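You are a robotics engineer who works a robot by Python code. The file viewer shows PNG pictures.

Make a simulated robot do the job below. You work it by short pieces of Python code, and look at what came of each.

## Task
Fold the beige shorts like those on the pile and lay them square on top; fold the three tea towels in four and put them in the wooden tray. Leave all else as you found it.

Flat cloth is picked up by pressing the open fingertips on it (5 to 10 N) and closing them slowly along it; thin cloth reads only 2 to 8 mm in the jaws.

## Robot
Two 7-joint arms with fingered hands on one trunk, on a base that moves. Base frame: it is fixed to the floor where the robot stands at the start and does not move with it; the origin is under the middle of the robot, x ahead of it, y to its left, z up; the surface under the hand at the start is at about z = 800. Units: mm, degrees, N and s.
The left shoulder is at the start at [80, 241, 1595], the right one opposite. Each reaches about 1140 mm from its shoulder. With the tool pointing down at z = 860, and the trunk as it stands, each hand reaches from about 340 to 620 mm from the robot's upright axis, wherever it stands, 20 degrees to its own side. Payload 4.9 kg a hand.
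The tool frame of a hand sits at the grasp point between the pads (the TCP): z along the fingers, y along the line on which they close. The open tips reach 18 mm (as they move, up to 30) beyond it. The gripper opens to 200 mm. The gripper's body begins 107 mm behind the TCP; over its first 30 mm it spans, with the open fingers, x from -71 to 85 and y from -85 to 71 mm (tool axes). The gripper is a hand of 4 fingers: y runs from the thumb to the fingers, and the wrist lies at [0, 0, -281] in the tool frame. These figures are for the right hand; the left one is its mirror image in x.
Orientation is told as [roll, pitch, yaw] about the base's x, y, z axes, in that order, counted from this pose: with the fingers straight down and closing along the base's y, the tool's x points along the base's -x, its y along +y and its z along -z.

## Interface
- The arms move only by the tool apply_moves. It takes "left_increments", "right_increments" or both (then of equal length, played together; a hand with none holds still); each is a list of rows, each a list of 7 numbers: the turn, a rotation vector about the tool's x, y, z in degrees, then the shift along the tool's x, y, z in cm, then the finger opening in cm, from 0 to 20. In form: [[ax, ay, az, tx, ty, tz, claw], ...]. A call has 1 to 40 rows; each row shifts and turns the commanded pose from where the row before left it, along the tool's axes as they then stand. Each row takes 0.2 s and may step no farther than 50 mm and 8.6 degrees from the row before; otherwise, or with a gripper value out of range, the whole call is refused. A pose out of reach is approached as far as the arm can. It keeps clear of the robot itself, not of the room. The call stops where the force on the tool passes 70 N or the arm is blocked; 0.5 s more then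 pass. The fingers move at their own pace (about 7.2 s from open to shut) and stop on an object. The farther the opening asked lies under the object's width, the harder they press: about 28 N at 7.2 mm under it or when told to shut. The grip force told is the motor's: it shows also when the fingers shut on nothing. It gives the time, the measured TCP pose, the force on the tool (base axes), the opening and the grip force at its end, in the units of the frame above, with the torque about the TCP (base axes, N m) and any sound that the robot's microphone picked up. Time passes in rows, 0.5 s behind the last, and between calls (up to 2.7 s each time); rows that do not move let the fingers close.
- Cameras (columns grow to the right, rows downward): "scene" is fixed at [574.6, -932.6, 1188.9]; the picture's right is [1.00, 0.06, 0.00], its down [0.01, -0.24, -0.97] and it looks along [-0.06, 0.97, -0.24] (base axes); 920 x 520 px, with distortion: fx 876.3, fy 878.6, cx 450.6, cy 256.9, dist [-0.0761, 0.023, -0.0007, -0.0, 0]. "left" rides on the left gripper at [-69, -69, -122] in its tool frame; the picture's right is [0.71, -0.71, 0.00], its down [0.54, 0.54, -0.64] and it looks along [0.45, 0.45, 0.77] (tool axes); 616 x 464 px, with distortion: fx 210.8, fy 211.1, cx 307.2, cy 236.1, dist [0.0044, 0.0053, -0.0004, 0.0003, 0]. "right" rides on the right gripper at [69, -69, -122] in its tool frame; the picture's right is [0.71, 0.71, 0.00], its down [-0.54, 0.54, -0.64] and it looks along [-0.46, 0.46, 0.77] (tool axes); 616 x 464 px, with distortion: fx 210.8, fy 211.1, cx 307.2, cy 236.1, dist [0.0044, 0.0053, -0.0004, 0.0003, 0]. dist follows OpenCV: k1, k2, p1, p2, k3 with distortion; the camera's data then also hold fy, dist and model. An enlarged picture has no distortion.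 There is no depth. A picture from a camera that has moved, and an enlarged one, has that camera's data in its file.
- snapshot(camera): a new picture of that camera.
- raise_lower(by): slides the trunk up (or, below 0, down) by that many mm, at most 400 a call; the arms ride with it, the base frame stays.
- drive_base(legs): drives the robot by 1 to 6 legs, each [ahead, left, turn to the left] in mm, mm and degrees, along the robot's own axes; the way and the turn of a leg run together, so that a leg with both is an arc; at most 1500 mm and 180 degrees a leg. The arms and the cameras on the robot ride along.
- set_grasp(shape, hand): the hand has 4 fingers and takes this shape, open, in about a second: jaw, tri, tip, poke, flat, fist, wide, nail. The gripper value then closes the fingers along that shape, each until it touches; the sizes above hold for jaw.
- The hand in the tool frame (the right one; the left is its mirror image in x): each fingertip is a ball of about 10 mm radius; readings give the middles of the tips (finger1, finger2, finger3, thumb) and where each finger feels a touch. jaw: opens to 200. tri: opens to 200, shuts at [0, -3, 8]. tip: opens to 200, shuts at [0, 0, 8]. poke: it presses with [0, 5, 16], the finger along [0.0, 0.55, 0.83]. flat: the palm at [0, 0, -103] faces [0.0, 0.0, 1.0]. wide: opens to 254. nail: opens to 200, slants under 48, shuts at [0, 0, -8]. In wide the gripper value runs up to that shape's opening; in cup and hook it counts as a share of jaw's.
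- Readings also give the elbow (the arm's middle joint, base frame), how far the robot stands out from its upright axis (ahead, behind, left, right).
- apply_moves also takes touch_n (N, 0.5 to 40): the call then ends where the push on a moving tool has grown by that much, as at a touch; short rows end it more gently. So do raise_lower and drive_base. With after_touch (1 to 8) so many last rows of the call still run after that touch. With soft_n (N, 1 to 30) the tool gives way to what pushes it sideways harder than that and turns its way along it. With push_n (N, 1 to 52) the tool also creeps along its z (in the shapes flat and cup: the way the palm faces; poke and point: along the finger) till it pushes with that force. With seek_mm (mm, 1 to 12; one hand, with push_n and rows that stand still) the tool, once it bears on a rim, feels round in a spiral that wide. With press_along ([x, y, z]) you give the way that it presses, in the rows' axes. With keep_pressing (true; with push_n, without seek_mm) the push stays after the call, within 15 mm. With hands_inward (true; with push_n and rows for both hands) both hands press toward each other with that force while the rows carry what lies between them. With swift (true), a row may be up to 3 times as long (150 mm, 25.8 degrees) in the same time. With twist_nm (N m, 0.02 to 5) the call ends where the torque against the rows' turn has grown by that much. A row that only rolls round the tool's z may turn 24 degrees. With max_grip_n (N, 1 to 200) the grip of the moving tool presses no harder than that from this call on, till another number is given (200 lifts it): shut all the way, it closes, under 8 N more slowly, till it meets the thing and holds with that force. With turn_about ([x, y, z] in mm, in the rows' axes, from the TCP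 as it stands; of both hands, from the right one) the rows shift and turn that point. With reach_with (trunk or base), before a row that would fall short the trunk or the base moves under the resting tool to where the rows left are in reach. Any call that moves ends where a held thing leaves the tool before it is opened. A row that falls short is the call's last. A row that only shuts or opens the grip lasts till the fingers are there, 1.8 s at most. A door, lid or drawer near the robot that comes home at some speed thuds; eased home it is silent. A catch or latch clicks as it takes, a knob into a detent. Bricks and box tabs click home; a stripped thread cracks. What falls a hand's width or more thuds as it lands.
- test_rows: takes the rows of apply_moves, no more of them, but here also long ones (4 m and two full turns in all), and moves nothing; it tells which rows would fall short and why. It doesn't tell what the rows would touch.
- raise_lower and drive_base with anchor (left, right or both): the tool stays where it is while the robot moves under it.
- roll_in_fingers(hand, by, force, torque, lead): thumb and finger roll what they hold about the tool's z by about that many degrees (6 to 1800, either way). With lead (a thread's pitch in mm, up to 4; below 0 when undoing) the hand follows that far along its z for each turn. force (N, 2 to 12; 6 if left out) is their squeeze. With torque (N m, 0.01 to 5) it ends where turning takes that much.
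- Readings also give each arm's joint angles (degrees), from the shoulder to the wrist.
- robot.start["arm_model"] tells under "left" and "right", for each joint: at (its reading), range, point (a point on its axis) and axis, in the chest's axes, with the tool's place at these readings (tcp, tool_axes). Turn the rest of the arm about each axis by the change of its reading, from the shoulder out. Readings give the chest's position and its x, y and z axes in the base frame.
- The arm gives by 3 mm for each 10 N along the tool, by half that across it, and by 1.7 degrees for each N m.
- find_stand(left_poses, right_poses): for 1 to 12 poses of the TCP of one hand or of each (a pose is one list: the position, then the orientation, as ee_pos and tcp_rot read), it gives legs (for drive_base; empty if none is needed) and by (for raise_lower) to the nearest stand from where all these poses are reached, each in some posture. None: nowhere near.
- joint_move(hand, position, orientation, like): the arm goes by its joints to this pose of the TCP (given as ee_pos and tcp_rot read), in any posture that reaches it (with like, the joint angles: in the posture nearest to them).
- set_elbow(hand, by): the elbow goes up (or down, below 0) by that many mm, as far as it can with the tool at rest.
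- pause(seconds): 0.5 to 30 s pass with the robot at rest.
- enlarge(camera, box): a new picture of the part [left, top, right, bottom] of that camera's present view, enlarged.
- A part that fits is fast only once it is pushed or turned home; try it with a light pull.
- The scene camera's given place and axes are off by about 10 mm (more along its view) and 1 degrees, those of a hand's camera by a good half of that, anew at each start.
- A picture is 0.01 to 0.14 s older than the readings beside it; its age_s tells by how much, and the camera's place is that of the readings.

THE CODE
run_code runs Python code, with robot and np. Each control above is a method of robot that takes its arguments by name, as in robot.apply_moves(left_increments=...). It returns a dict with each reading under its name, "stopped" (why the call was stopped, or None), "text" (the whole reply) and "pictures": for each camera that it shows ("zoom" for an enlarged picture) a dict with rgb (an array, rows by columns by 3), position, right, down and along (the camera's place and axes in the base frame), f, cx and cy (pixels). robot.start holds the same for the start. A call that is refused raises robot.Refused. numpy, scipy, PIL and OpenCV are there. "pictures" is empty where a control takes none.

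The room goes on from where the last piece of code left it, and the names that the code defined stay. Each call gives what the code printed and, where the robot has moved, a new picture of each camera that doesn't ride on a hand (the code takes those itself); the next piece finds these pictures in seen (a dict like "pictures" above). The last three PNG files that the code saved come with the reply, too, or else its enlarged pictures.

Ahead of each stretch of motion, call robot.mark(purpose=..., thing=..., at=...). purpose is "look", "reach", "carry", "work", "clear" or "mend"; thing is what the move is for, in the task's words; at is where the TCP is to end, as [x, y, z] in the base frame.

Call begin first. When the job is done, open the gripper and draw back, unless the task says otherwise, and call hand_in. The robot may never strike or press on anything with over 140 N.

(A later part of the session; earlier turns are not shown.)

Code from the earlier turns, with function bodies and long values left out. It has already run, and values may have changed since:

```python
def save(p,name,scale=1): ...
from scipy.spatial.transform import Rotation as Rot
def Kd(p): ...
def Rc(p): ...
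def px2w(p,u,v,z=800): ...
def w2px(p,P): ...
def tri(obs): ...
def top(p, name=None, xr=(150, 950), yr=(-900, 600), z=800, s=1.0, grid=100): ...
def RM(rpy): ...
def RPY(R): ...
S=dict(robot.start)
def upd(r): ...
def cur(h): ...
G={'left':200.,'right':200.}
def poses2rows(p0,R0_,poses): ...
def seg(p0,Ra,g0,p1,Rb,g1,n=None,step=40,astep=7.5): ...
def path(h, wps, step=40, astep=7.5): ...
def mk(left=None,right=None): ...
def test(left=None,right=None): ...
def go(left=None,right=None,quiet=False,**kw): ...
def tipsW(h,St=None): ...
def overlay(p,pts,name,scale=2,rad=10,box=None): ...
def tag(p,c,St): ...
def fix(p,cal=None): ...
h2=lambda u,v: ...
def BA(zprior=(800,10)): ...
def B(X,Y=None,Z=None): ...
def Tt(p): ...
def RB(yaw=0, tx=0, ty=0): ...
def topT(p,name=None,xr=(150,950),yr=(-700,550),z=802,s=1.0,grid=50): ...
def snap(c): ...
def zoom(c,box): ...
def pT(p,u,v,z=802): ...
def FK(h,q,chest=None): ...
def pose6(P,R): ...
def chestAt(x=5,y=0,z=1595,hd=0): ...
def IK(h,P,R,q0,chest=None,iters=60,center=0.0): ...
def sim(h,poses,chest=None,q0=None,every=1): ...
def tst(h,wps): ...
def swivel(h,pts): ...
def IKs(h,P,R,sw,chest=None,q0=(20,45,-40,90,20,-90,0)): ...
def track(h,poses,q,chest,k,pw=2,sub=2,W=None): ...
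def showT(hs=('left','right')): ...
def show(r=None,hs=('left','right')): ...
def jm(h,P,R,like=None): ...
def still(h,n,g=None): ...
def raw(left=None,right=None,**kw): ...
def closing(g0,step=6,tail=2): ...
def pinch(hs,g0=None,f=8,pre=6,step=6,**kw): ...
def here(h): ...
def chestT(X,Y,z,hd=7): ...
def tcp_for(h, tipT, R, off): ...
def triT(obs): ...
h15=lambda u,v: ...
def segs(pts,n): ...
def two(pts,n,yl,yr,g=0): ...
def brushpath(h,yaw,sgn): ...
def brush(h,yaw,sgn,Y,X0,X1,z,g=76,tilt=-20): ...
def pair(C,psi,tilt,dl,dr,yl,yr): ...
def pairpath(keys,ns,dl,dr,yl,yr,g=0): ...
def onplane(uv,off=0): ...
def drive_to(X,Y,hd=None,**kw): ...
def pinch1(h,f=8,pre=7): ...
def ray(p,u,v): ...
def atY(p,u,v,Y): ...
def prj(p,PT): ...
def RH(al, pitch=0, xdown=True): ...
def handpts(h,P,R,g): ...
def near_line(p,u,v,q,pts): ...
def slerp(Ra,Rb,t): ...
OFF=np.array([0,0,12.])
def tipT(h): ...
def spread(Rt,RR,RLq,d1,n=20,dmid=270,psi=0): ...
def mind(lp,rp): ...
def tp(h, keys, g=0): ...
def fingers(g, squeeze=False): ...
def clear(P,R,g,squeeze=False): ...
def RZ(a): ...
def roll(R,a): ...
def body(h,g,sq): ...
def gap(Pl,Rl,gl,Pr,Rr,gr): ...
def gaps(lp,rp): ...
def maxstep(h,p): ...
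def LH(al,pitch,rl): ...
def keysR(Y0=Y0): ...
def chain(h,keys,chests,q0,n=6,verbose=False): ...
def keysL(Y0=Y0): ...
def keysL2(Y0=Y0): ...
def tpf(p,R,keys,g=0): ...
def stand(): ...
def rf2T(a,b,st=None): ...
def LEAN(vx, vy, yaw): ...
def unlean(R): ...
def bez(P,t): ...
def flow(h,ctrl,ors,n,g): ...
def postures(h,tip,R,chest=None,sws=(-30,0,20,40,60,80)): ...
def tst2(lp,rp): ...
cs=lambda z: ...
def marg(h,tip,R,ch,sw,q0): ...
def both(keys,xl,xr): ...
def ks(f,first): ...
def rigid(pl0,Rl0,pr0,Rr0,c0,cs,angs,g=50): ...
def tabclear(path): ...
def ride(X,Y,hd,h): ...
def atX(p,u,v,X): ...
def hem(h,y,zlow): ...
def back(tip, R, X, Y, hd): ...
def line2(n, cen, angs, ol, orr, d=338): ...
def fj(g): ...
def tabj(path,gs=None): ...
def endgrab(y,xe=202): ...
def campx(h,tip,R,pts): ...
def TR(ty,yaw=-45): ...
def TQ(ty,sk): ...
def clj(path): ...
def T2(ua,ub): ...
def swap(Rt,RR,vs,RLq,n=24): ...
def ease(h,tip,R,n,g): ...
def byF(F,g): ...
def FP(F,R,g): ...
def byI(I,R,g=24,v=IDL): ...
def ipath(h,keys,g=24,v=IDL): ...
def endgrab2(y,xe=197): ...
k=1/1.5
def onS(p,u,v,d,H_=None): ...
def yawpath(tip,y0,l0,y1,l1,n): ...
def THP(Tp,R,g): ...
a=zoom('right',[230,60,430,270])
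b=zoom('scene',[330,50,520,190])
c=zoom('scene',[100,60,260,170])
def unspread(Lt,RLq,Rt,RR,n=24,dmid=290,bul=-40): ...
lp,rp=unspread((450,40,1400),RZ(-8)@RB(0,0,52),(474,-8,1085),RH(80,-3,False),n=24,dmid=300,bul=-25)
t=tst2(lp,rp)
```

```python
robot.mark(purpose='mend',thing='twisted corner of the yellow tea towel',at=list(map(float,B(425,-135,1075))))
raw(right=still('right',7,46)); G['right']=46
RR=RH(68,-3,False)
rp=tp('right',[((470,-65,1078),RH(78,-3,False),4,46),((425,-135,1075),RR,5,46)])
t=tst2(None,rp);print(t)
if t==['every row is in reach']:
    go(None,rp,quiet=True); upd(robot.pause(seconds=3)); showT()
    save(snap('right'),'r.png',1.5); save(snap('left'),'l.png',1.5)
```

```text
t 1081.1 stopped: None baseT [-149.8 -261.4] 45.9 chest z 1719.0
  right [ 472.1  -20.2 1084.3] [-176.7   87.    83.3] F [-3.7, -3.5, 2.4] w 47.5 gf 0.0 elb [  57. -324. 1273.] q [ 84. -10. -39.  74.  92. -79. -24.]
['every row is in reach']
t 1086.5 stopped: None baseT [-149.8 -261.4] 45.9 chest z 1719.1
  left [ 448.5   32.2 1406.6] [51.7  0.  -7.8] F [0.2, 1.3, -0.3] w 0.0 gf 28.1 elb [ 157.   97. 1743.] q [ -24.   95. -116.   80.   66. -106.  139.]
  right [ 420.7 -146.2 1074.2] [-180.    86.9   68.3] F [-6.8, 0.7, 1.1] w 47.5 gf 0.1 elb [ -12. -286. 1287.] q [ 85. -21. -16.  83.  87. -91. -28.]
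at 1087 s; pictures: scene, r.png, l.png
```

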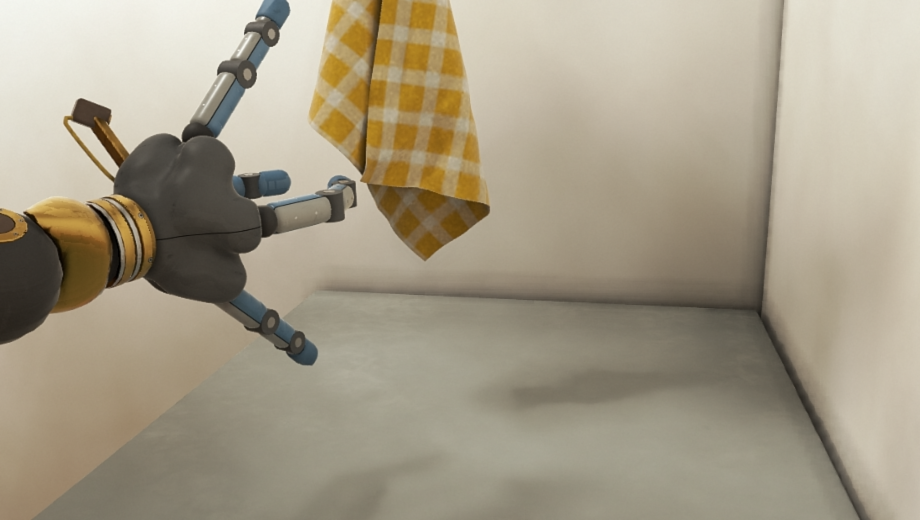

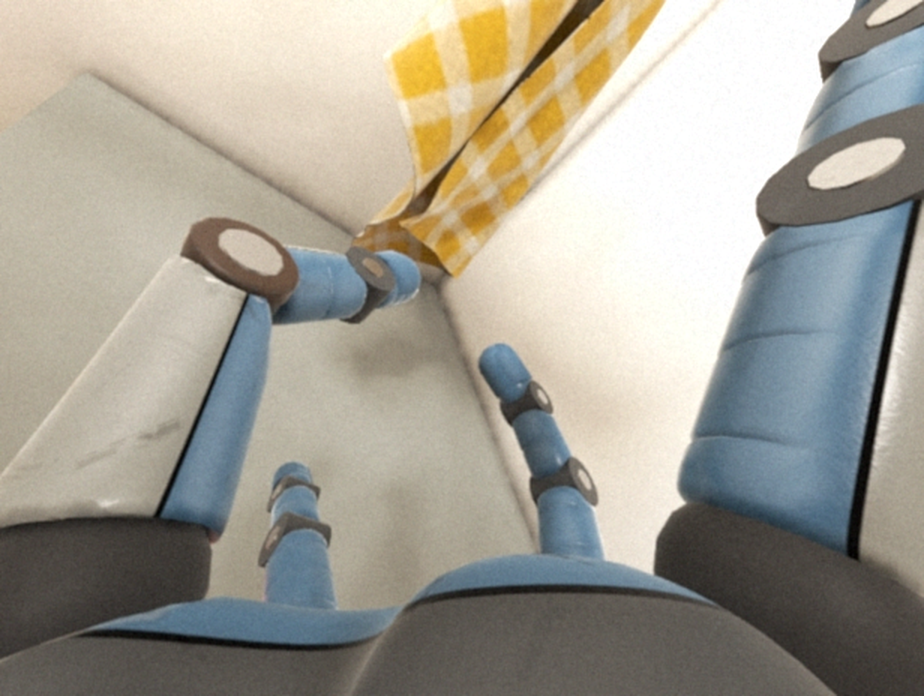

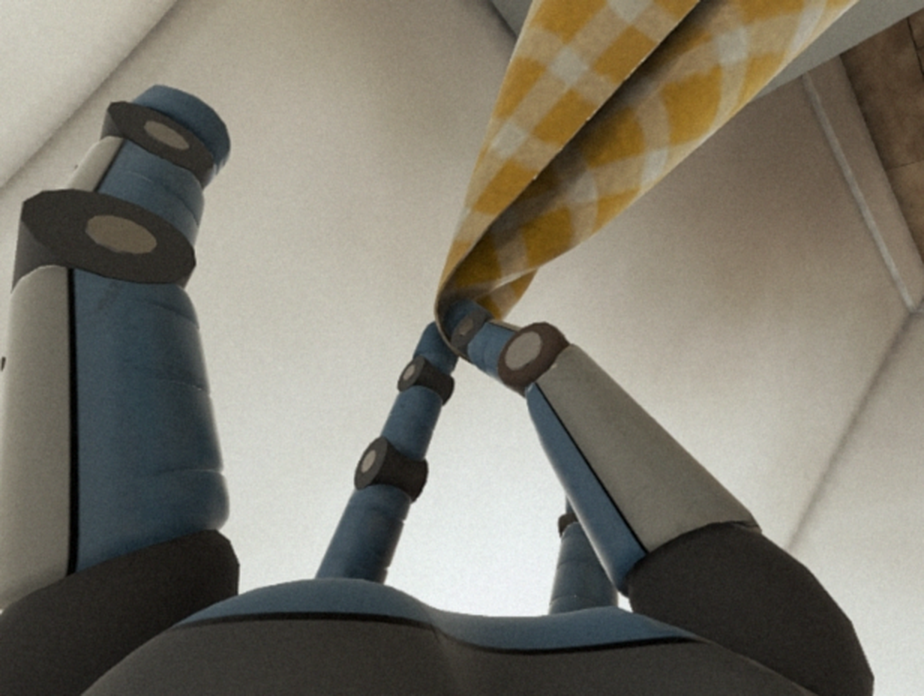

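```python
a=zoom('right',[200,0,440,200]); b=zoom('scene',[270,60,540,270])
save(a,'a.png',1.5);save(b,'b.png'); H=tipT('left');print(H,Tt(a['position']))
```

```text
[ 449.8   41.5 1399.2] [ 309.7 -236.9 1136.3]
at 1087 s; pictures: a.png, b.png
```

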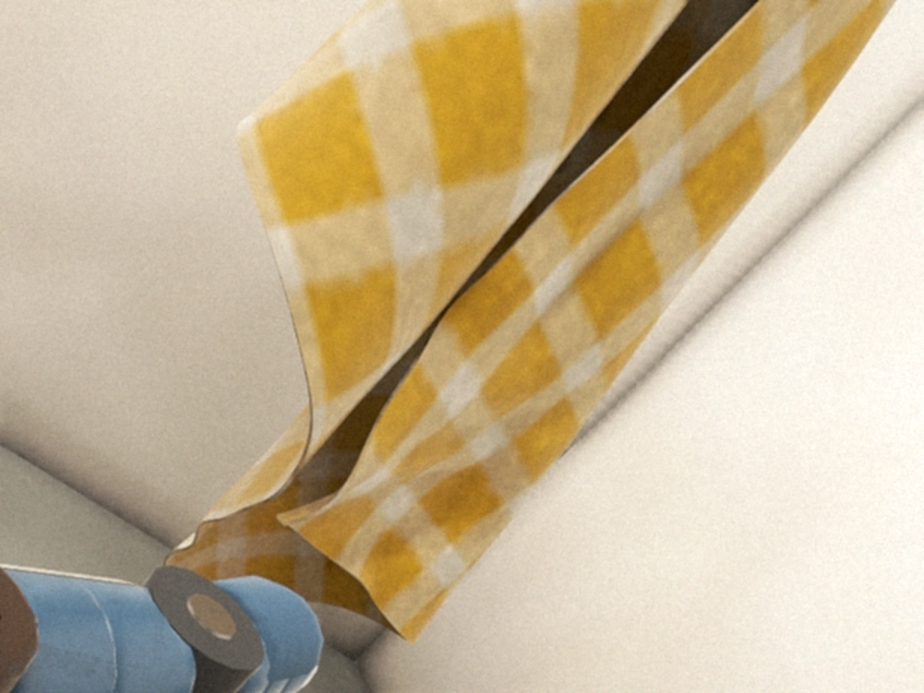

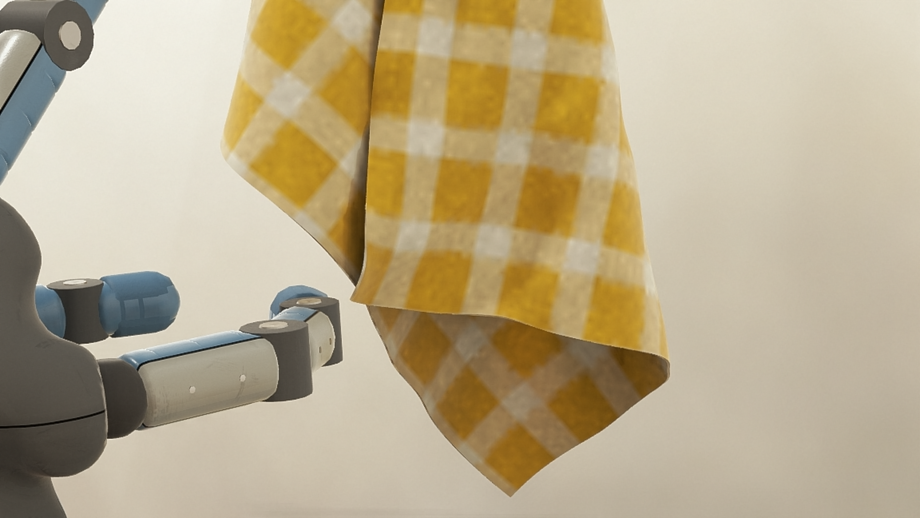

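```python
print('A');T2((277,517),(352,301))
for ua,ub in[((458,392),(426,135)),((555,288),(436,37)),((400,503),(492,242)),((487,435),(512,148)),((447,565),(580,257)),((412,640),(668,368))]: T2(ua,ub)
print('edge')
for ua,ub in[((340,492),(366,235)),((428,345),(370,130)),((522,232),(380,32))]: T2(ua,ub)
print('lobe')
for ua,ub in[((415,222),(285,93)),((240,128),(222,155)),((535,180),(352,20)),((316,410),(335,255)),((165,565),(510,496))]: T2(ua,ub)
print(near_line(b,412,238,a,[np.array(p)*k for p in[(420,430),(365,497),(330,530)]]))
```

```text
A
[ 434.  -16. 1058.] [0.4 0.4] 346
[ 462.    1. 1122.] [1.1 1.1] 280
[ 466.    6. 1161.] [0.2 0.2] 241
[ 484.   17. 1079.] [0.3 0.3] 323
[ 493.   18. 1117.] [0.6 0.6] 286
[ 521.   17. 1073.] [0.1 0.1] 335
[ 555.   37. 1027.] [2.6 2.6] 387
edge
[ 442.  -22. 1082.] [3.9 3.9] 324
[ 441.   -5. 1125.] [1. 1.] 278
[ 444.    2. 1162.] [1.1 1.1] 241
lobe
[ 410.  -19. 1140.] [0.3 0.3] 269
[ 375.    3. 1119.] [4.3 4.3] 293
[ 434.   -5. 1169.] [0.6 0.6] 235
[ 426.   -8. 1082.] [6.3 6.3] 322
[471. 113. 954.] [5.7 5.7] 451
(np.float64(0.054904241525502086), array([ 457.,   -7., 1083.]))
at 1087 s; pictures: none, as the robot has not moved
```

```python
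RR=RH(52,-2,False);g=40
pts=[np.array(p,float) for p in[(385,-50,1045),(405,-2,1038),(440,4,1048),(452,6,1079)]]
rp=tp('right',[(THP(pts[0],RR,g),RR,5,g),(THP(pts[1],RR,g),RR,3,g),(THP(pts[2],RR,g),RR,3,g),(THP(pts[3],RR,g),RR,3,g)])
t=tst2(None,rp);print(t,maxstep('right',rp),np.linalg.norm(THP(pts[3],RR,0)-H))
if t==['every row is in reach']:
    robot.mark(purpose='mend',thing='unwound corner of the yellow tea towel',at=list(map(float,B(461,-2,1079))))
    go(None,rp,quiet=True); showT()
    a=zoom('right',[200,80,440,280]); b=zoom('scene',[270,60,540,270])
    save(a,'a.png',1.5);save(b,'b.png')
```

```text
['every row is in reach'] (17, np.float64(3.3)) 322.5790520784637
t 1090.0 stopped: None baseT [-149.8 -261.4] 45.9 chest z 1719.2
  left [ 448.7   32.  1406.5] [51.7  0.  -7.8] F [0.0, 0.1, 0.5] w 0.0 gf 28.2 elb [ 157.   96. 1743.] q [ -24.   95. -116.   80.   66. -106.  139.]
  right [ 471.1  -18.8 1079.1] [-171.4   88.2   60.4] F [-7.0, 0.5, 1.7] w 40.5 gf 0.1 elb [ -47. -240. 1308.] q [ 86. -28. -32.  84.  95. -60. -36.]
at 1090 s; pictures: scene, a.png, b.png
```

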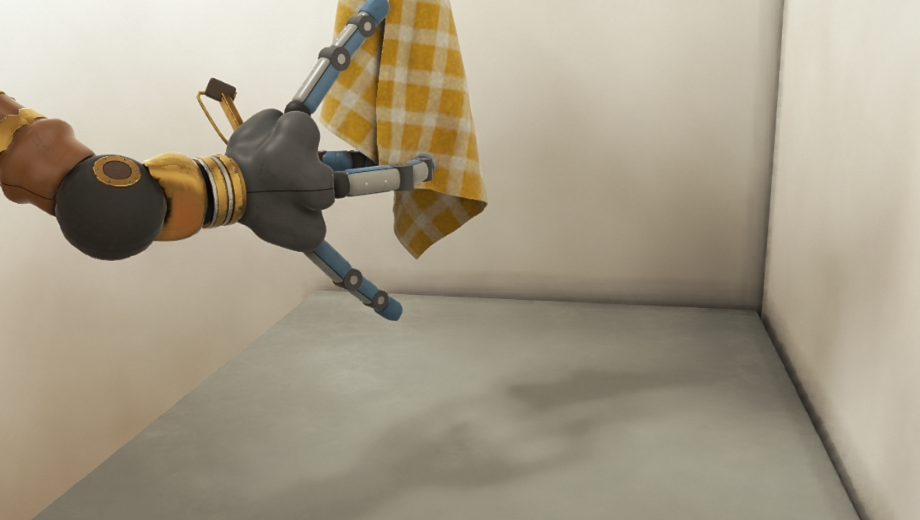

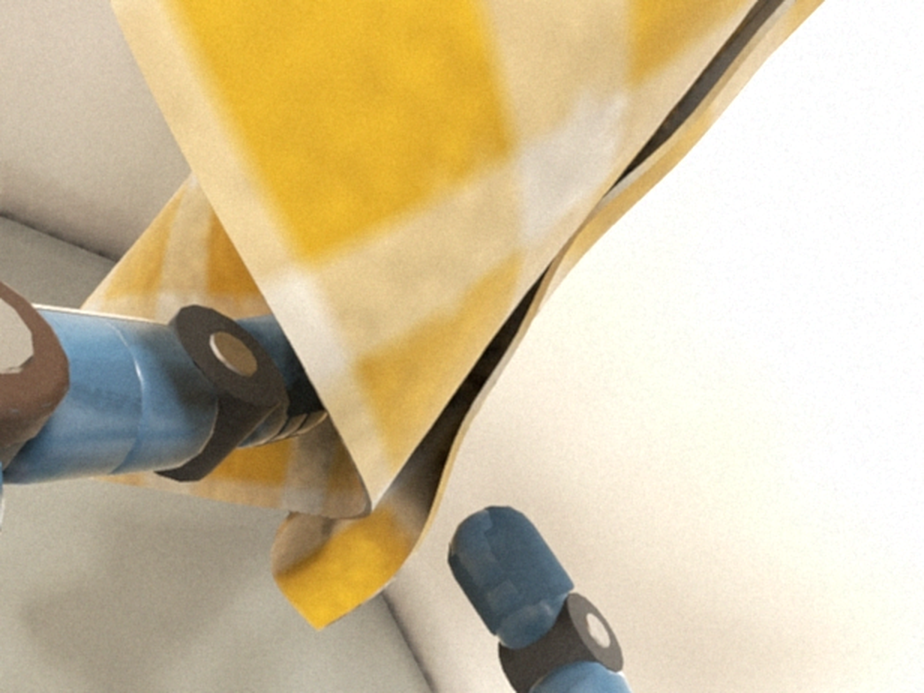

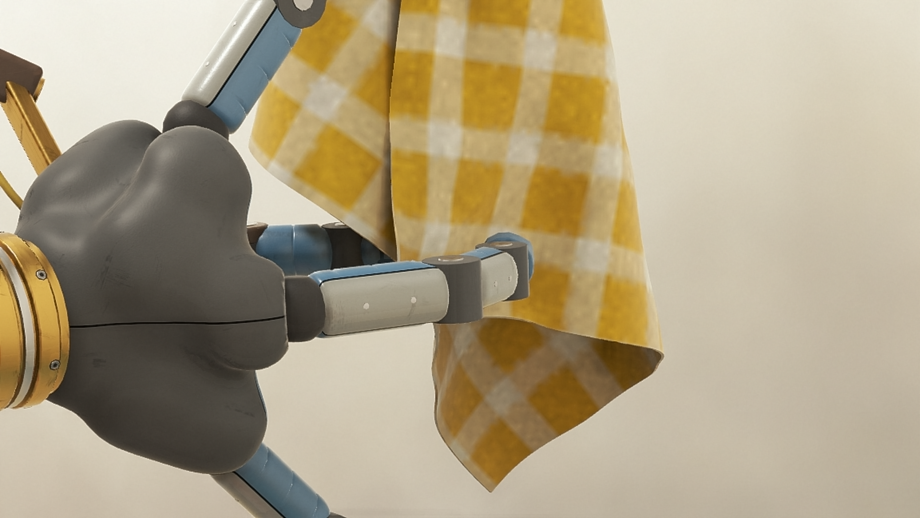

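```python
R2=RH(72,-6,False);g=40
rp=tp('right',[(THP((450,3,1040),RH(58,-4,False),g),RH(58,-4,False),3,g),(THP((455,1,1034),R2,g),R2,3,g)])
t=tst2(None,rp);print(t,maxstep('right',rp))
if t==['every row is in reach']:
    robot.mark(purpose='mend',thing='unwound corner of the yellow tea towel',at=list(map(float,B(THP((455,1,1034),R2,g)))))
    go(None,rp,quiet=True); upd(robot.pause(seconds=1.5)); showT()
    a=zoom('right',[200,30,440,250]); b=zoom('scene',[270,60,540,270])
    save(a,'a.png',1.5);save(b,'b.png')
```

```text
['every row is in reach'] (13, np.float64(4.7))
t 1094.3 stopped: None baseT [-149.8 -261.4] 45.9 chest z 1719.2
  left [ 448.5   32.2 1406.5] [51.7  0.  -7.8] F [0.0, 0.3, 0.5] w 0.0 gf 27.9 elb [ 157.   97. 1743.] q [ -24.   95. -116.   80.   66. -106.  139.]
  right [ 481.8  -15.6 1032.1] [177.7  84.1  69.7] F [-5.2, -0.1, 1.1] w 40.5 gf 0.1 elb [  77. -335. 1272.] q [ 86.  -7. -45.  60. 105. -72. -40.]
at 1094 s; pictures: scene, a.png, b.png
```

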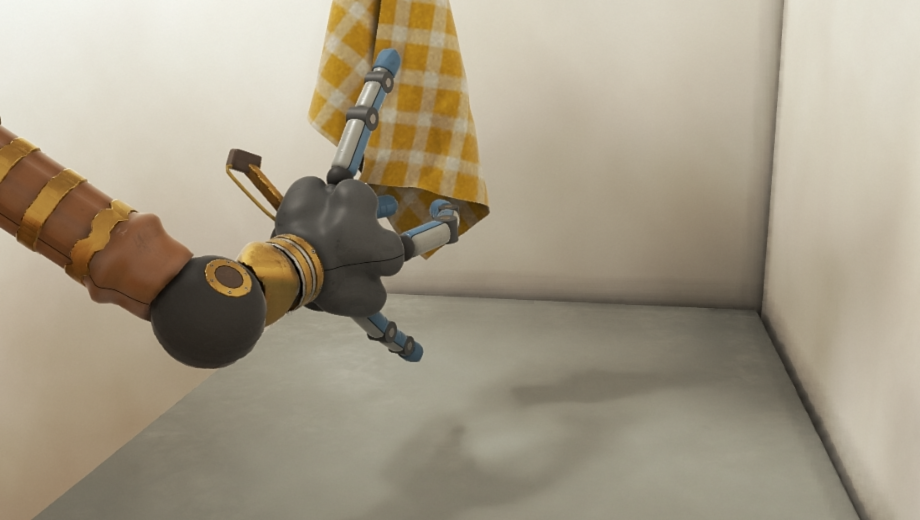

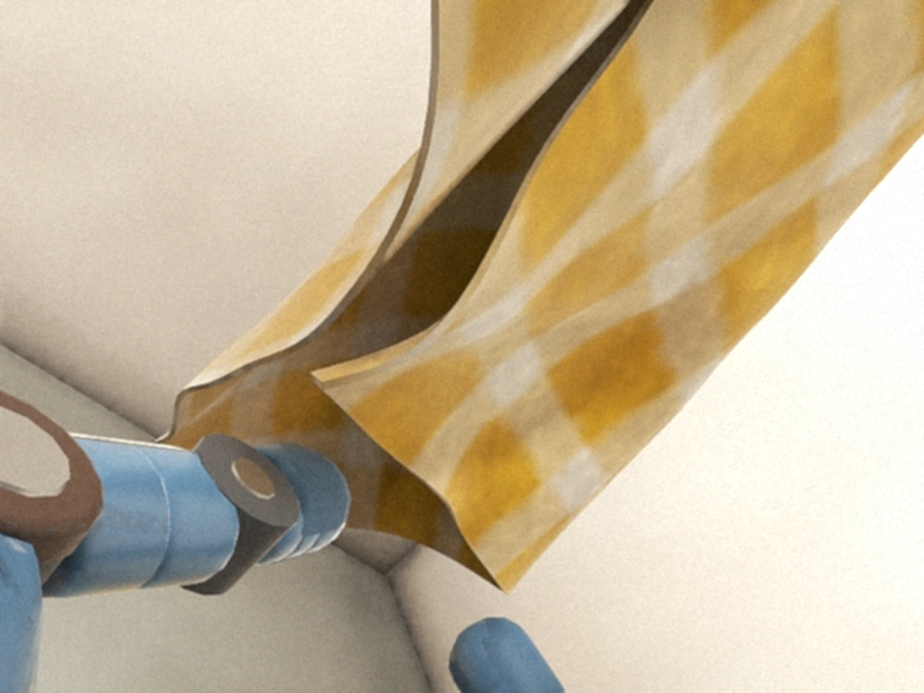

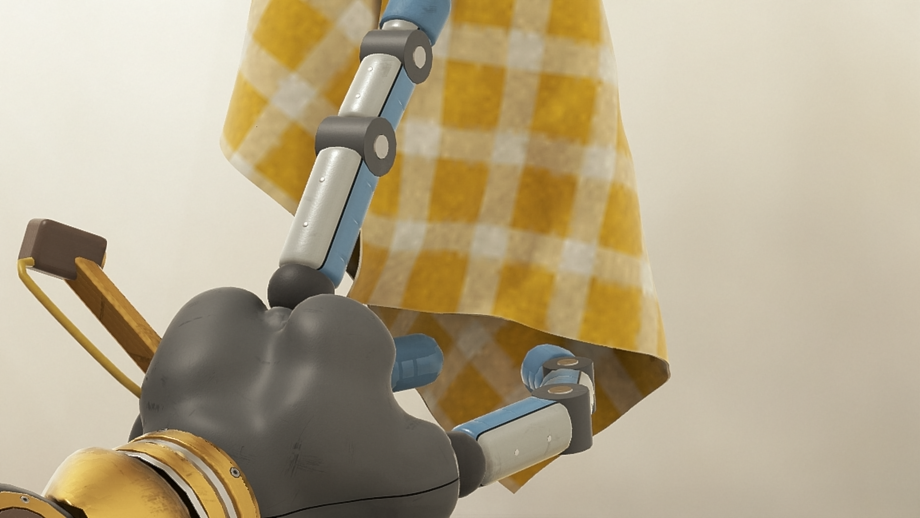

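```python
print('A');T2((312,375),(350,299))
for ua,ub in[((680,120),(424,135)),((515,385),(490,242)),((420,478),(478,315)),((580,478),(578,257)),((680,275),(510,148))]: T2(ua,ub)
bl=[np.array(p,float) for p in[(222,155),(295,215),(352,283),(372,315),(420,395),(465,460),(512,492)]]
for u,v in[(435,20),(428,130),(400,215),(365,280),(320,330),(250,365),(185,390)]: print((u,v),near_line(a,u*k,v*k,b,bl))
be=[np.array(p,float) for p in[(350,299),(400,308),(480,315),(560,335)]]
for u,v in[(335,400),(360,428),(390,455),(420,478)]: print('bottom',near_line(a,u*k,v*k,b,be))
ed=[np.array(p,float) for p in[(350,299),(362,260),(366,200),(370,130)]]
for u,v in[(380,355),(440,320),(480,260),(520,185)]: print('edge',near_line(a,u*k,v*k,b,ed))
print(prj(b,(455,1,1034)),prj(a,(455,1,1034))*1.5)
```

```text
A
[ 432.  -14. 1059.] [0.5 0.5] 345
[ 460.    4. 1124.] [0.6 0.6] 278
[ 483.   17. 1078.] [0.6 0.6] 324
[ 479.   11. 1049.] [0.2 0.2] 353
[ 520.   17. 1074.] [0.4 0.4] 334
[ 493.   16. 1117.] [0.2 0.2] 287
(435, 20) (np.float64(0.262402639283064), array([ 412.,  -28., 1097.]))
(428, 130) (np.float64(0.11374612419871716), array([ 418.,  -27., 1090.]))
(400, 215) (np.float64(0.07807527606477173), array([ 423.,  -24., 1083.]))
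(365, 280) (np.float64(0.21875498511722044), array([ 428.,  -17., 1074.]))
(320, 330) (np.float64(0.02467957833154029), array([ 432.,   -6., 1063.]))
(250, 365) (np.float64(0.10268657342324469), array([ 435.,   15., 1045.]))
(185, 390) (np.float64(0.11967802904627003), array([ 438.,   43., 1022.]))
bottom (np.float64(0.006781165735780562), array([ 488.,   83., 1032.]))
bottom (np.float64(0.020389022395181693), array([ 494.,   71., 1033.]))
bottom (np.float64(0.0071971179883977094), array([ 491.,   45., 1040.]))
bottom (np.float64(0.005962268960693593), array([ 441.,  -41., 1063.]))
edge (np.float64(0.04041829971118828), array([ 437.,  -18., 1068.]))
edge (np.float64(0.19848290809688487), array([ 440.,  -18., 1077.]))
edge (np.float64(0.16539248579690674), array([ 440.,  -15., 1087.]))
edge (np.float64(0.03242355598920544), array([ 439.,  -10., 1097.]))
[415.3 355.4] [305.5 497.1]
at 1094 s; pictures: none, as the robot has not moved
```

```python
R3=RH(72,-20,False);Rm=RH(72,-14,False);g=40
rp=tp('right',[(THP((463,12,1040),Rm,g),Rm,2,g),(THP((463,12,1074),R3,g),R3,4,g),(THP((458,6,1077),R3,g),R3,2,g)])
t=tst2(None,rp);print(t,maxstep('right',rp))
if t==['every row is in reach']:
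    robot.mark(purpose='mend',thing='unwound corner of the yellow tea towel',at=list(map(float,B(466,2,1078))))
    go(None,rp,quiet=True); showT()
    a=zoom('right',[200,60,440,270]); b=zoom('scene',[270,60,540,270])
    save(a,'a.png',1.5);save(b,'b.png')
```

```text
['every row is in reach'] (8, np.float64(4.1))
t 1098.0 stopped: None baseT [-149.8 -261.4] 45.9 chest z 1719.2
  left [ 448.2   32.5 1406.7] [51.7  0.  -7.8] F [0.8, 1.2, 0.7] w 0.0 gf 28.1 elb [ 157.   98. 1743.] q [ -24.   95. -115.   80.   66. -106.  139.]
  right [ 483.4   -9.9 1074.9] [179.2  69.9  71.2] F [-5.5, -1.2, 0.7] w 40.5 gf 0.1 elb [ 121. -361. 1273.] q [ 81.   1. -55.  50. 131. -77. -51.]
at 1098 s; pictures: scene, a.png, b.png
```

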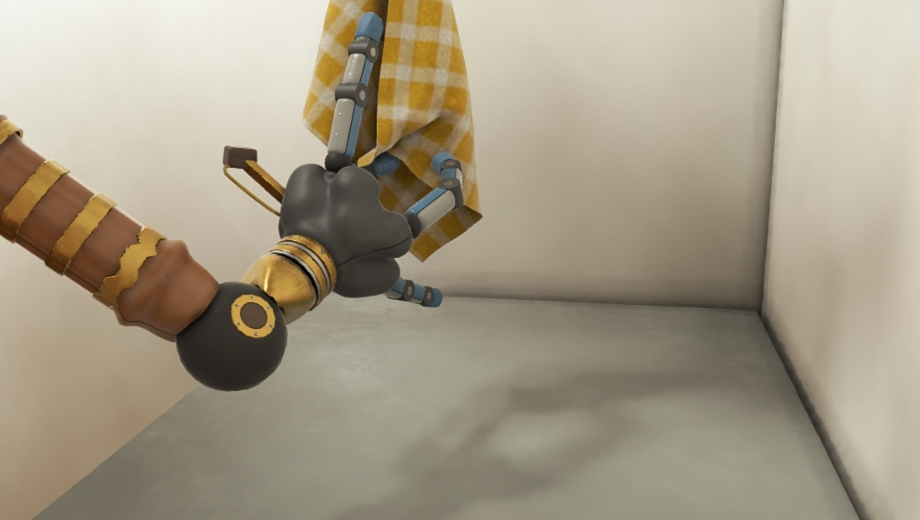

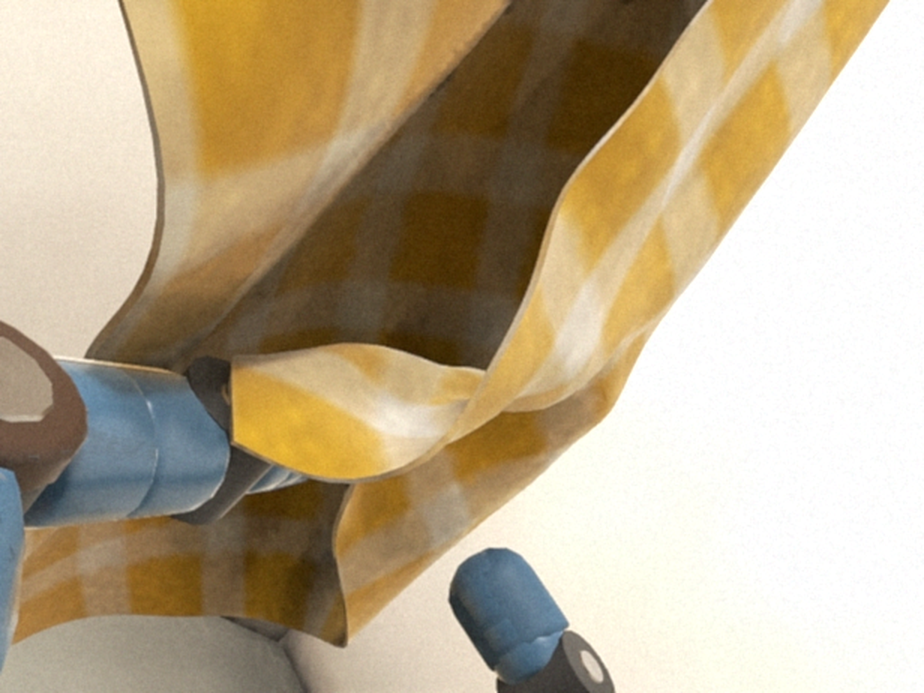

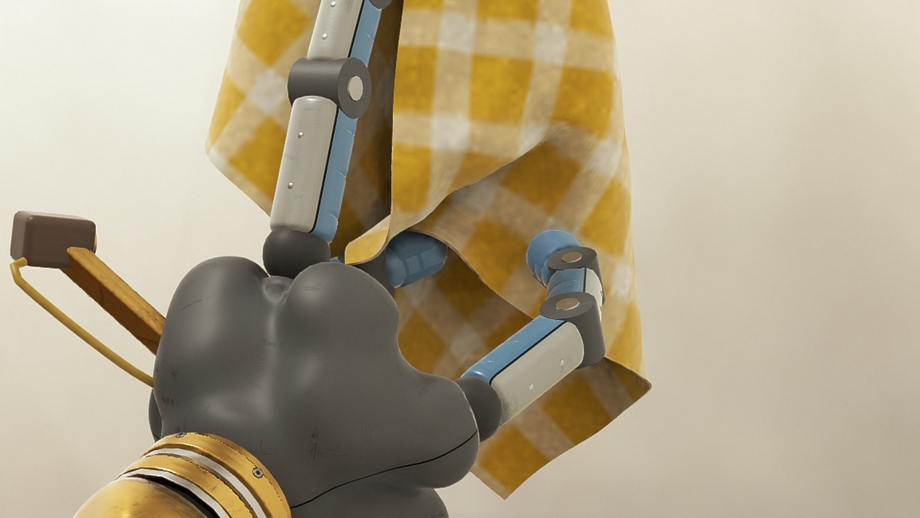

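```python
R4=RH(84,-8,False);Rm=RH(75,-16,False);g=40
rp=tp('right',[(THP((428,-12,1066),Rm,g),Rm,3,g),(THP((420,-48,1075),R4,g),R4,3,g),(THP((424,-50,1090),R4,g),R4,2,g)])
t=tst2(None,rp);print(t,maxstep('right',rp))
if t==['every row is in reach']:
    robot.mark(purpose='mend',thing='unwound corner of the yellow tea towel',at=list(map(float,B(THP((424,-50,1090),R4,g)))))
    go(None,rp,quiet=True); upd(robot.pause(seconds=1.5)); showT()
    a=zoom('right',[200,60,440,270]); b=zoom('scene',[270,60,540,270])
    save(a,'a.png',1.5);save(b,'b.png')
```

```text
['every row is in reach'] (12, np.float64(4.0))
t 1103.1 stopped: None baseT [-149.8 -261.4] 45.9 chest z 1719.2
  left [ 448.5   32.2 1406.6] [51.7  0.  -7.8] F [1.3, 1.3, 1.1] w 0.0 gf 27.9 elb [ 157.   97. 1743.] q [ -24.   95. -116.   80.   66. -106.  139.]
  right [ 453.6  -61.8 1088.9] [-177.3   81.9   86.5] F [-5.8, -1.0, -0.9] w 40.5 gf 0.1 elb [  68. -334. 1272.] q [ 85.  -8. -35.  70.  94. -89. -26.]
at 1103 s; pictures: scene, a.png, b.png
```

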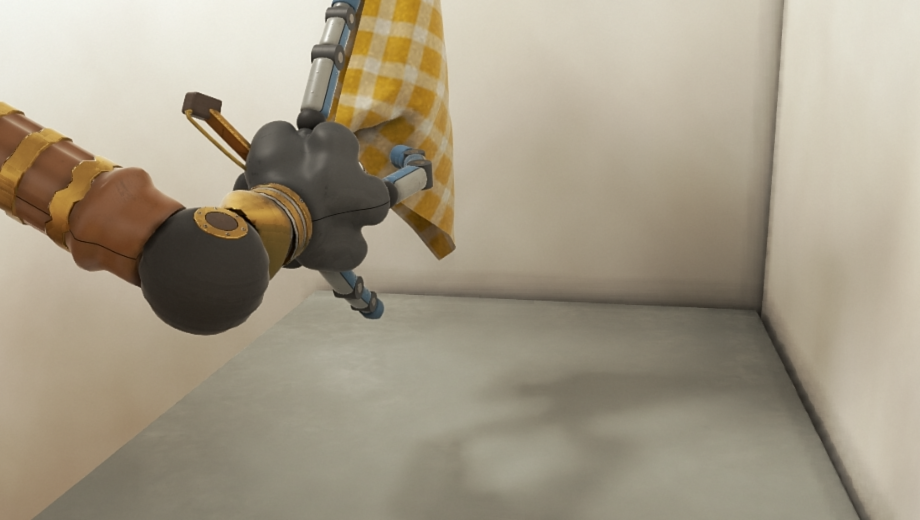

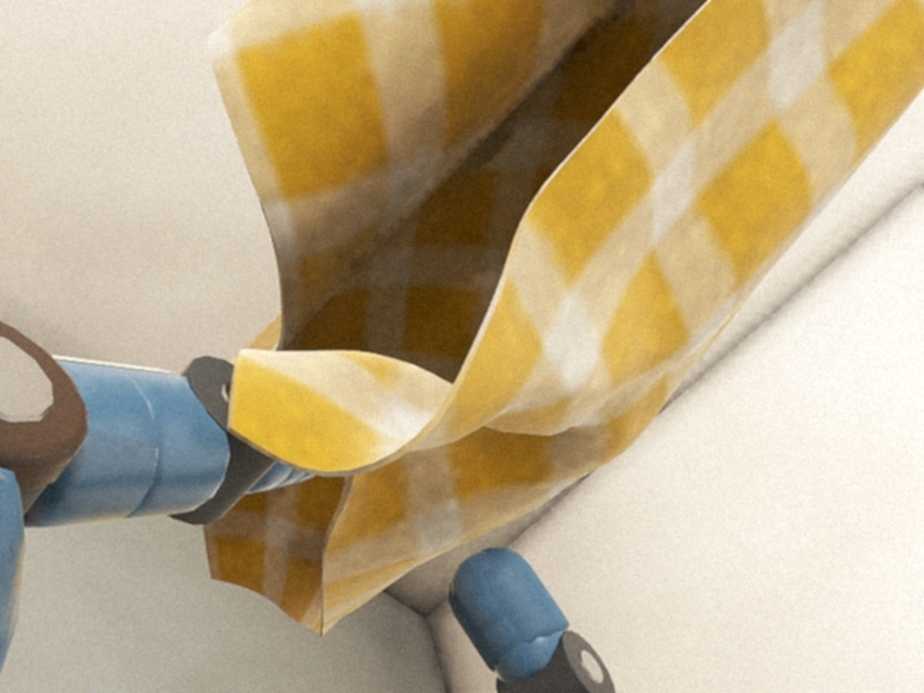

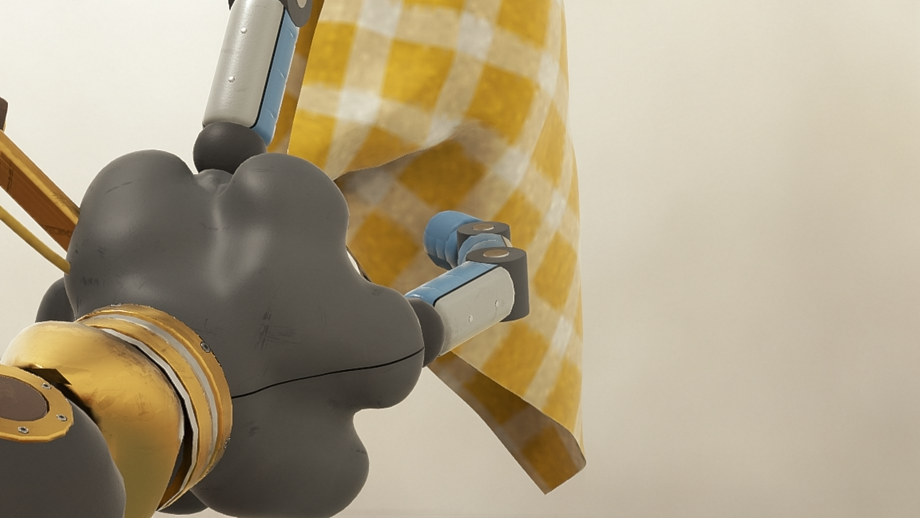

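```python
def RRoll(az,p,roll): return RH(az,p,False)@Rot.from_euler('z',roll,degrees=True).as_matrix()
for ro in(-45,45): print(ro,Tt(RRoll(62,-18,ro)[:,1]).round(2))
ro=-45 if Tt(RRoll(62,-18,-45)[:,1])[2]>0 else 45
R5=RRoll(62,-18,ro);g=34
R0_=cur('right')[1];Ra=slerp(R0_,R5,0.25);Rb=slerp(R0_,R5,0.6)
rp=tp('right',[(THP((445,-12,1060),Ra,40),Ra,3,40),(THP((448,0,1022),Rb,g),Rb,4,g),(THP((446,5,1022),R5,g),R5,3,g)])
t=tst2(None,rp);print(t,maxstep('right',rp),tabclear(rp))
print(Tt(rp[-1][0]+fingers(g)@R5.T).round()[:9])
print(Tt(rp[-1][0]+fingers(g)@R5.T).round()[18:27])
```

```text
-45 [ 0.5 -0.5  0.7]
45 [ 0.7 -0.1 -0.7]
['every row is in reach'] (15, np.float64(7.4)) 85
[[ 474.  -23. 1058.]
 [ 474.  -36. 1061.]
 [ 474.  -49. 1064.]
 [ 475.  -62. 1067.]
 [ 475.  -76. 1070.]
 [ 475.  -89. 1073.]
 [ 464. -102. 1063.]
 [ 452. -115. 1054.]
 [ 441. -129. 1044.]]
[[ 446.    5. 1022.]
 [ 437.    1. 1013.]
 [ 428.   -2. 1004.]
 [ 419.   -6.  995.]
 [ 410.  -10.  986.]
 [ 401.  -14.  977.]
 [ 395.  -33.  974.]
 [ 389.  -52.  972.]
 [ 383.  -71.  970.]]
at 1103 s; pictures: scene
```

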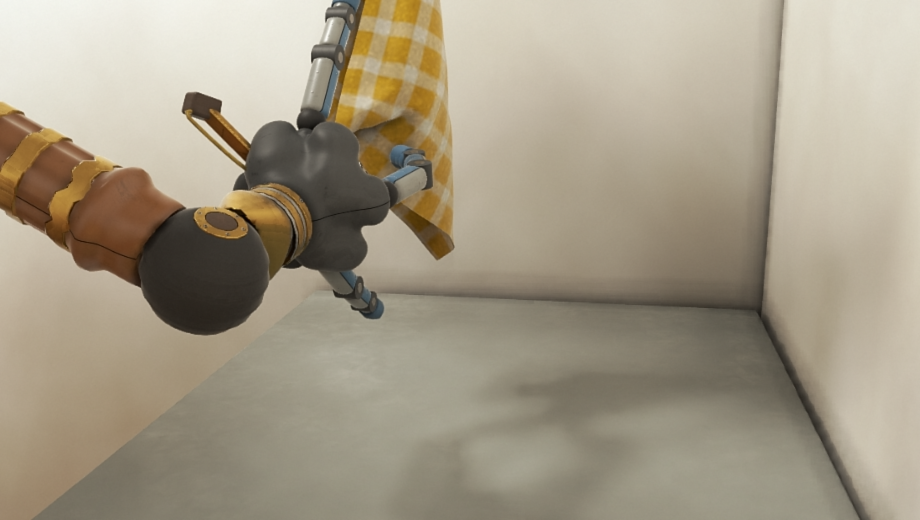

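```python
robot.mark(purpose='mend',thing='unwound corner of the yellow tea towel',at=list(map(float,B(THP((446,5,1022),R5,g)))))
go(None,rp,quiet=True); upd(robot.pause(seconds=2)); showT()
a=zoom('right',[200,60,440,270]); b=zoom('scene',[270,60,540,270])
save(a,'a.png',1.5);save(b,'b.png')
```

```text
t 1108.5 stopped: None baseT [-149.8 -261.4] 45.9 chest z 1719.5
  left [ 448.5   32.3 1406.6] [51.7  0.  -7.8] F [0.0, 1.2, 1.5] w 0.0 gf 27.8 elb [ 157.   97. 1743.] q [ -24.   95. -116.   80.   66. -106.  139.]
  right [ 456.7  -15.  1037.6] [114.4  42.2 -11. ] F [-5.5, -0.6, 0.5] w 34.0 gf 0.1 elb [  73. -324. 1273.] q [  90.   -8.  -52.   50.  125.  -76. -102.]
at 1109 s; pictures: scene, a.png, b.png
```

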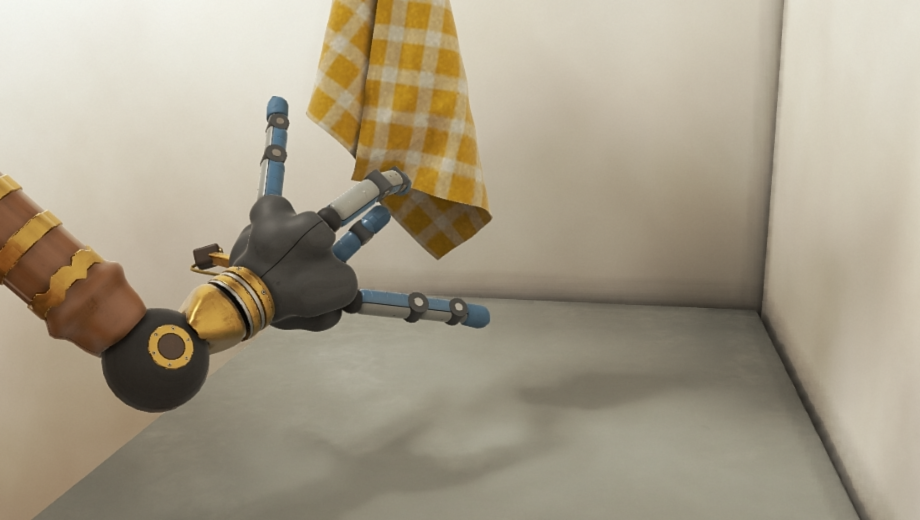

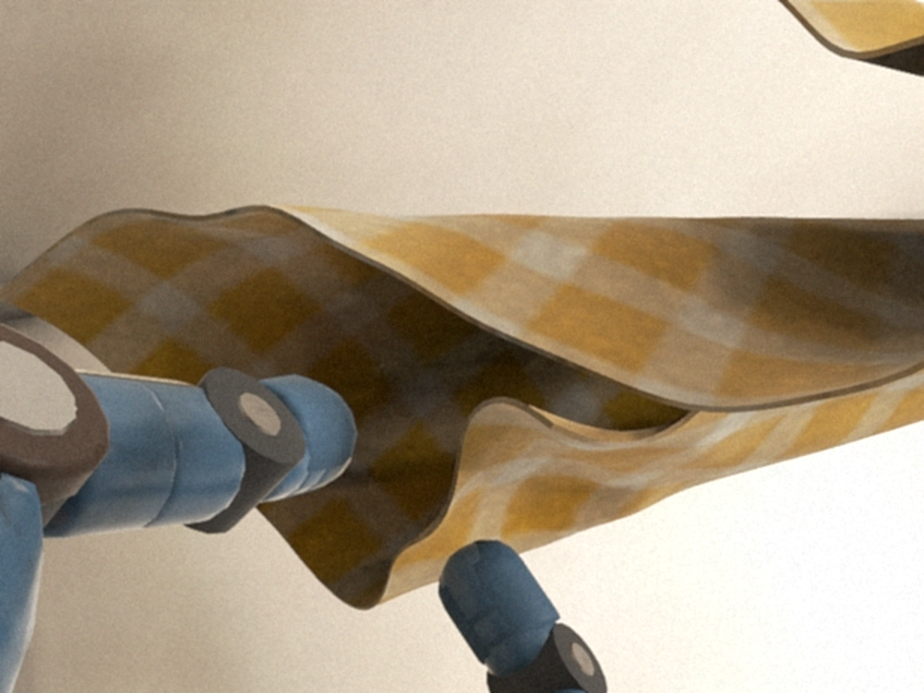

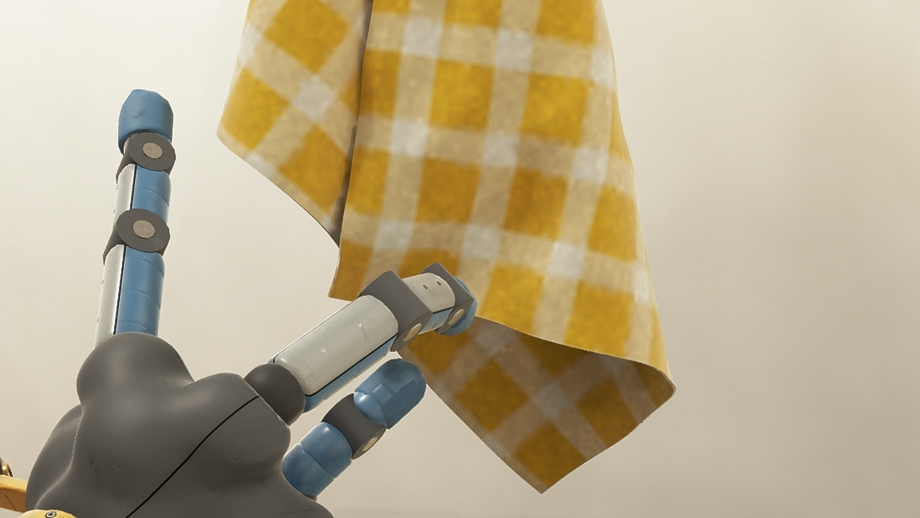

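```python
print(Tt(a['position']))
for ua in[(530,405),(555,425),(490,400)]: T2(ua,(329,297))
T2((365,605),(675,388)); T2((860,55),(218,135))
be=[np.array(p,float) for p in[(329,297),(400,305),(480,316),(550,340),(650,365)]]
for u,v in[(490,400),(470,420),(460,460),(450,505),(420,540),(390,570)]: print('bottom',near_line(a,u*k,v*k,b,be))
bl=[np.array(p,float) for p in[(218,135),(300,200),(340,248),(400,352),(490,448),(541,492)]]
for u,v in[(900,372),(800,398),(700,408),(600,375),(500,335),(400,275),(270,208),(110,212)]: print((u,v),near_line(a,u*k,v*k,b,bl))
print(prj(b,(446,5,1022)),prj(a,(446,5,1022))*1.5,prj(a,(446,5,1068))*1.5)
```

```text
[ 315.8  -71.2 1000. ]
[ 423.   -9. 1058.] [0.7 0.7] 346
[ 424.  -14. 1060.] [0.6 0.6] 345
[ 423.   -6. 1055.] [3.8 3.8] 348
[ 559.    6. 1033.] [10.3 10.3] 384
[ 377.   16. 1116.] [9. 9.] 293
bottom (np.float64(0.06320978797274589), array([ 434.,    0., 1056.]))
bottom (np.float64(0.0023610479716341896), array([ 443.,    3., 1055.]))
bottom (np.float64(0.13581748017506887), array([ 454.,   -0., 1054.]))
bottom (np.float64(0.06914087317218658), array([ 468.,   -4., 1053.]))
bottom (np.float64(0.09114122097152388), array([ 488.,   -2., 1050.]))
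bottom (np.float64(0.06352352910013508), array([ 507.,   -1., 1044.]))
(900, 372) (np.float64(0.025488165355718306), array([ 404.,  -26., 1110.]))
(800, 398) (np.float64(0.14568946512130423), array([ 414.,  -22., 1101.]))
(700, 408) (np.float64(0.08785733899356152), array([ 422.,  -16., 1089.]))
(600, 375) (np.float64(0.3795263105101135), array([ 427.,   -3., 1075.]))
(500, 335) (np.float64(0.2769763097317279), array([ 430.,   12., 1061.]))
(400, 275) (np.float64(0.39900009956649657), array([ 431.,   31., 1046.]))
(270, 208) (np.float64(0.2755266038565727), array([ 435.,   56., 1024.]))
(110, 212) (np.float64(0.24708461436696555), array([454.,  81., 991.]))
[397.4 381.9] [309.8 441. ] [521.4 409.7]
at 1109 s; pictures: none, as the robot has not moved
```

```python
R6=RRoll(42,-18,-45);g=32;print(Tt(R6[:,1]).round(2))
rp=tp('right',[(THP((447,19,1028),R6,g),R6,4,g),(THP((447,19,1063),R6,g),R6,3,g),(THP((445,10,1067),R6,g),R6,2,g)])
t=tst2(None,rp);print(t,maxstep('right',rp)); print(Tt(rp[-1][0]+fingers(g)@R6.T).round()[[0,9,14,18,23,27,32]])
if t==['every row is in reach']:
    robot.mark(purpose='mend',thing='unwound corner of the yellow tea towel',at=list(map(float,B(448,2,1075))))
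    go(None,rp,quiet=True); showT()
    a=zoom('right',[220,100,440,280]); b=zoom('scene',[270,60,540,270])
    save(a,'a.png',1.5);save(b,'b.png')
```

```text
[ 0.3 -0.7  0.7]
['every row is in reach'] (12, np.float64(5.0))
[[ 461.  -25. 1102.]
 [ 346.   35. 1176.]
 [ 342.  -10. 1134.]
 [ 445.   10. 1067.]
 [ 396.    8. 1022.]
 [ 532.  -76.  980.]
 [ 473.  -88.  995.]]
t 1111.3 stopped: None baseT [-149.8 -261.4] 45.9 chest z 1719.5
  left [ 448.5   32.2 1406.6] [51.7  0.  -7.8] F [0.0, 0.5, 1.4] w 0.0 gf 28.0 elb [ 157.   96. 1743.] q [ -24.   95. -116.   80.   66. -106.  139.]
  right [ 447.   -13.6 1082.1] [115.2  42.4 -30.3] F [-5.6, 0.0, 1.8] w 31.9 gf 0.1 elb [ -30. -256. 1299.] q [  84.  -24.  -37.   66.  127.  -67. -109.]
at 1111 s; pictures: scene, a.png, b.png
```

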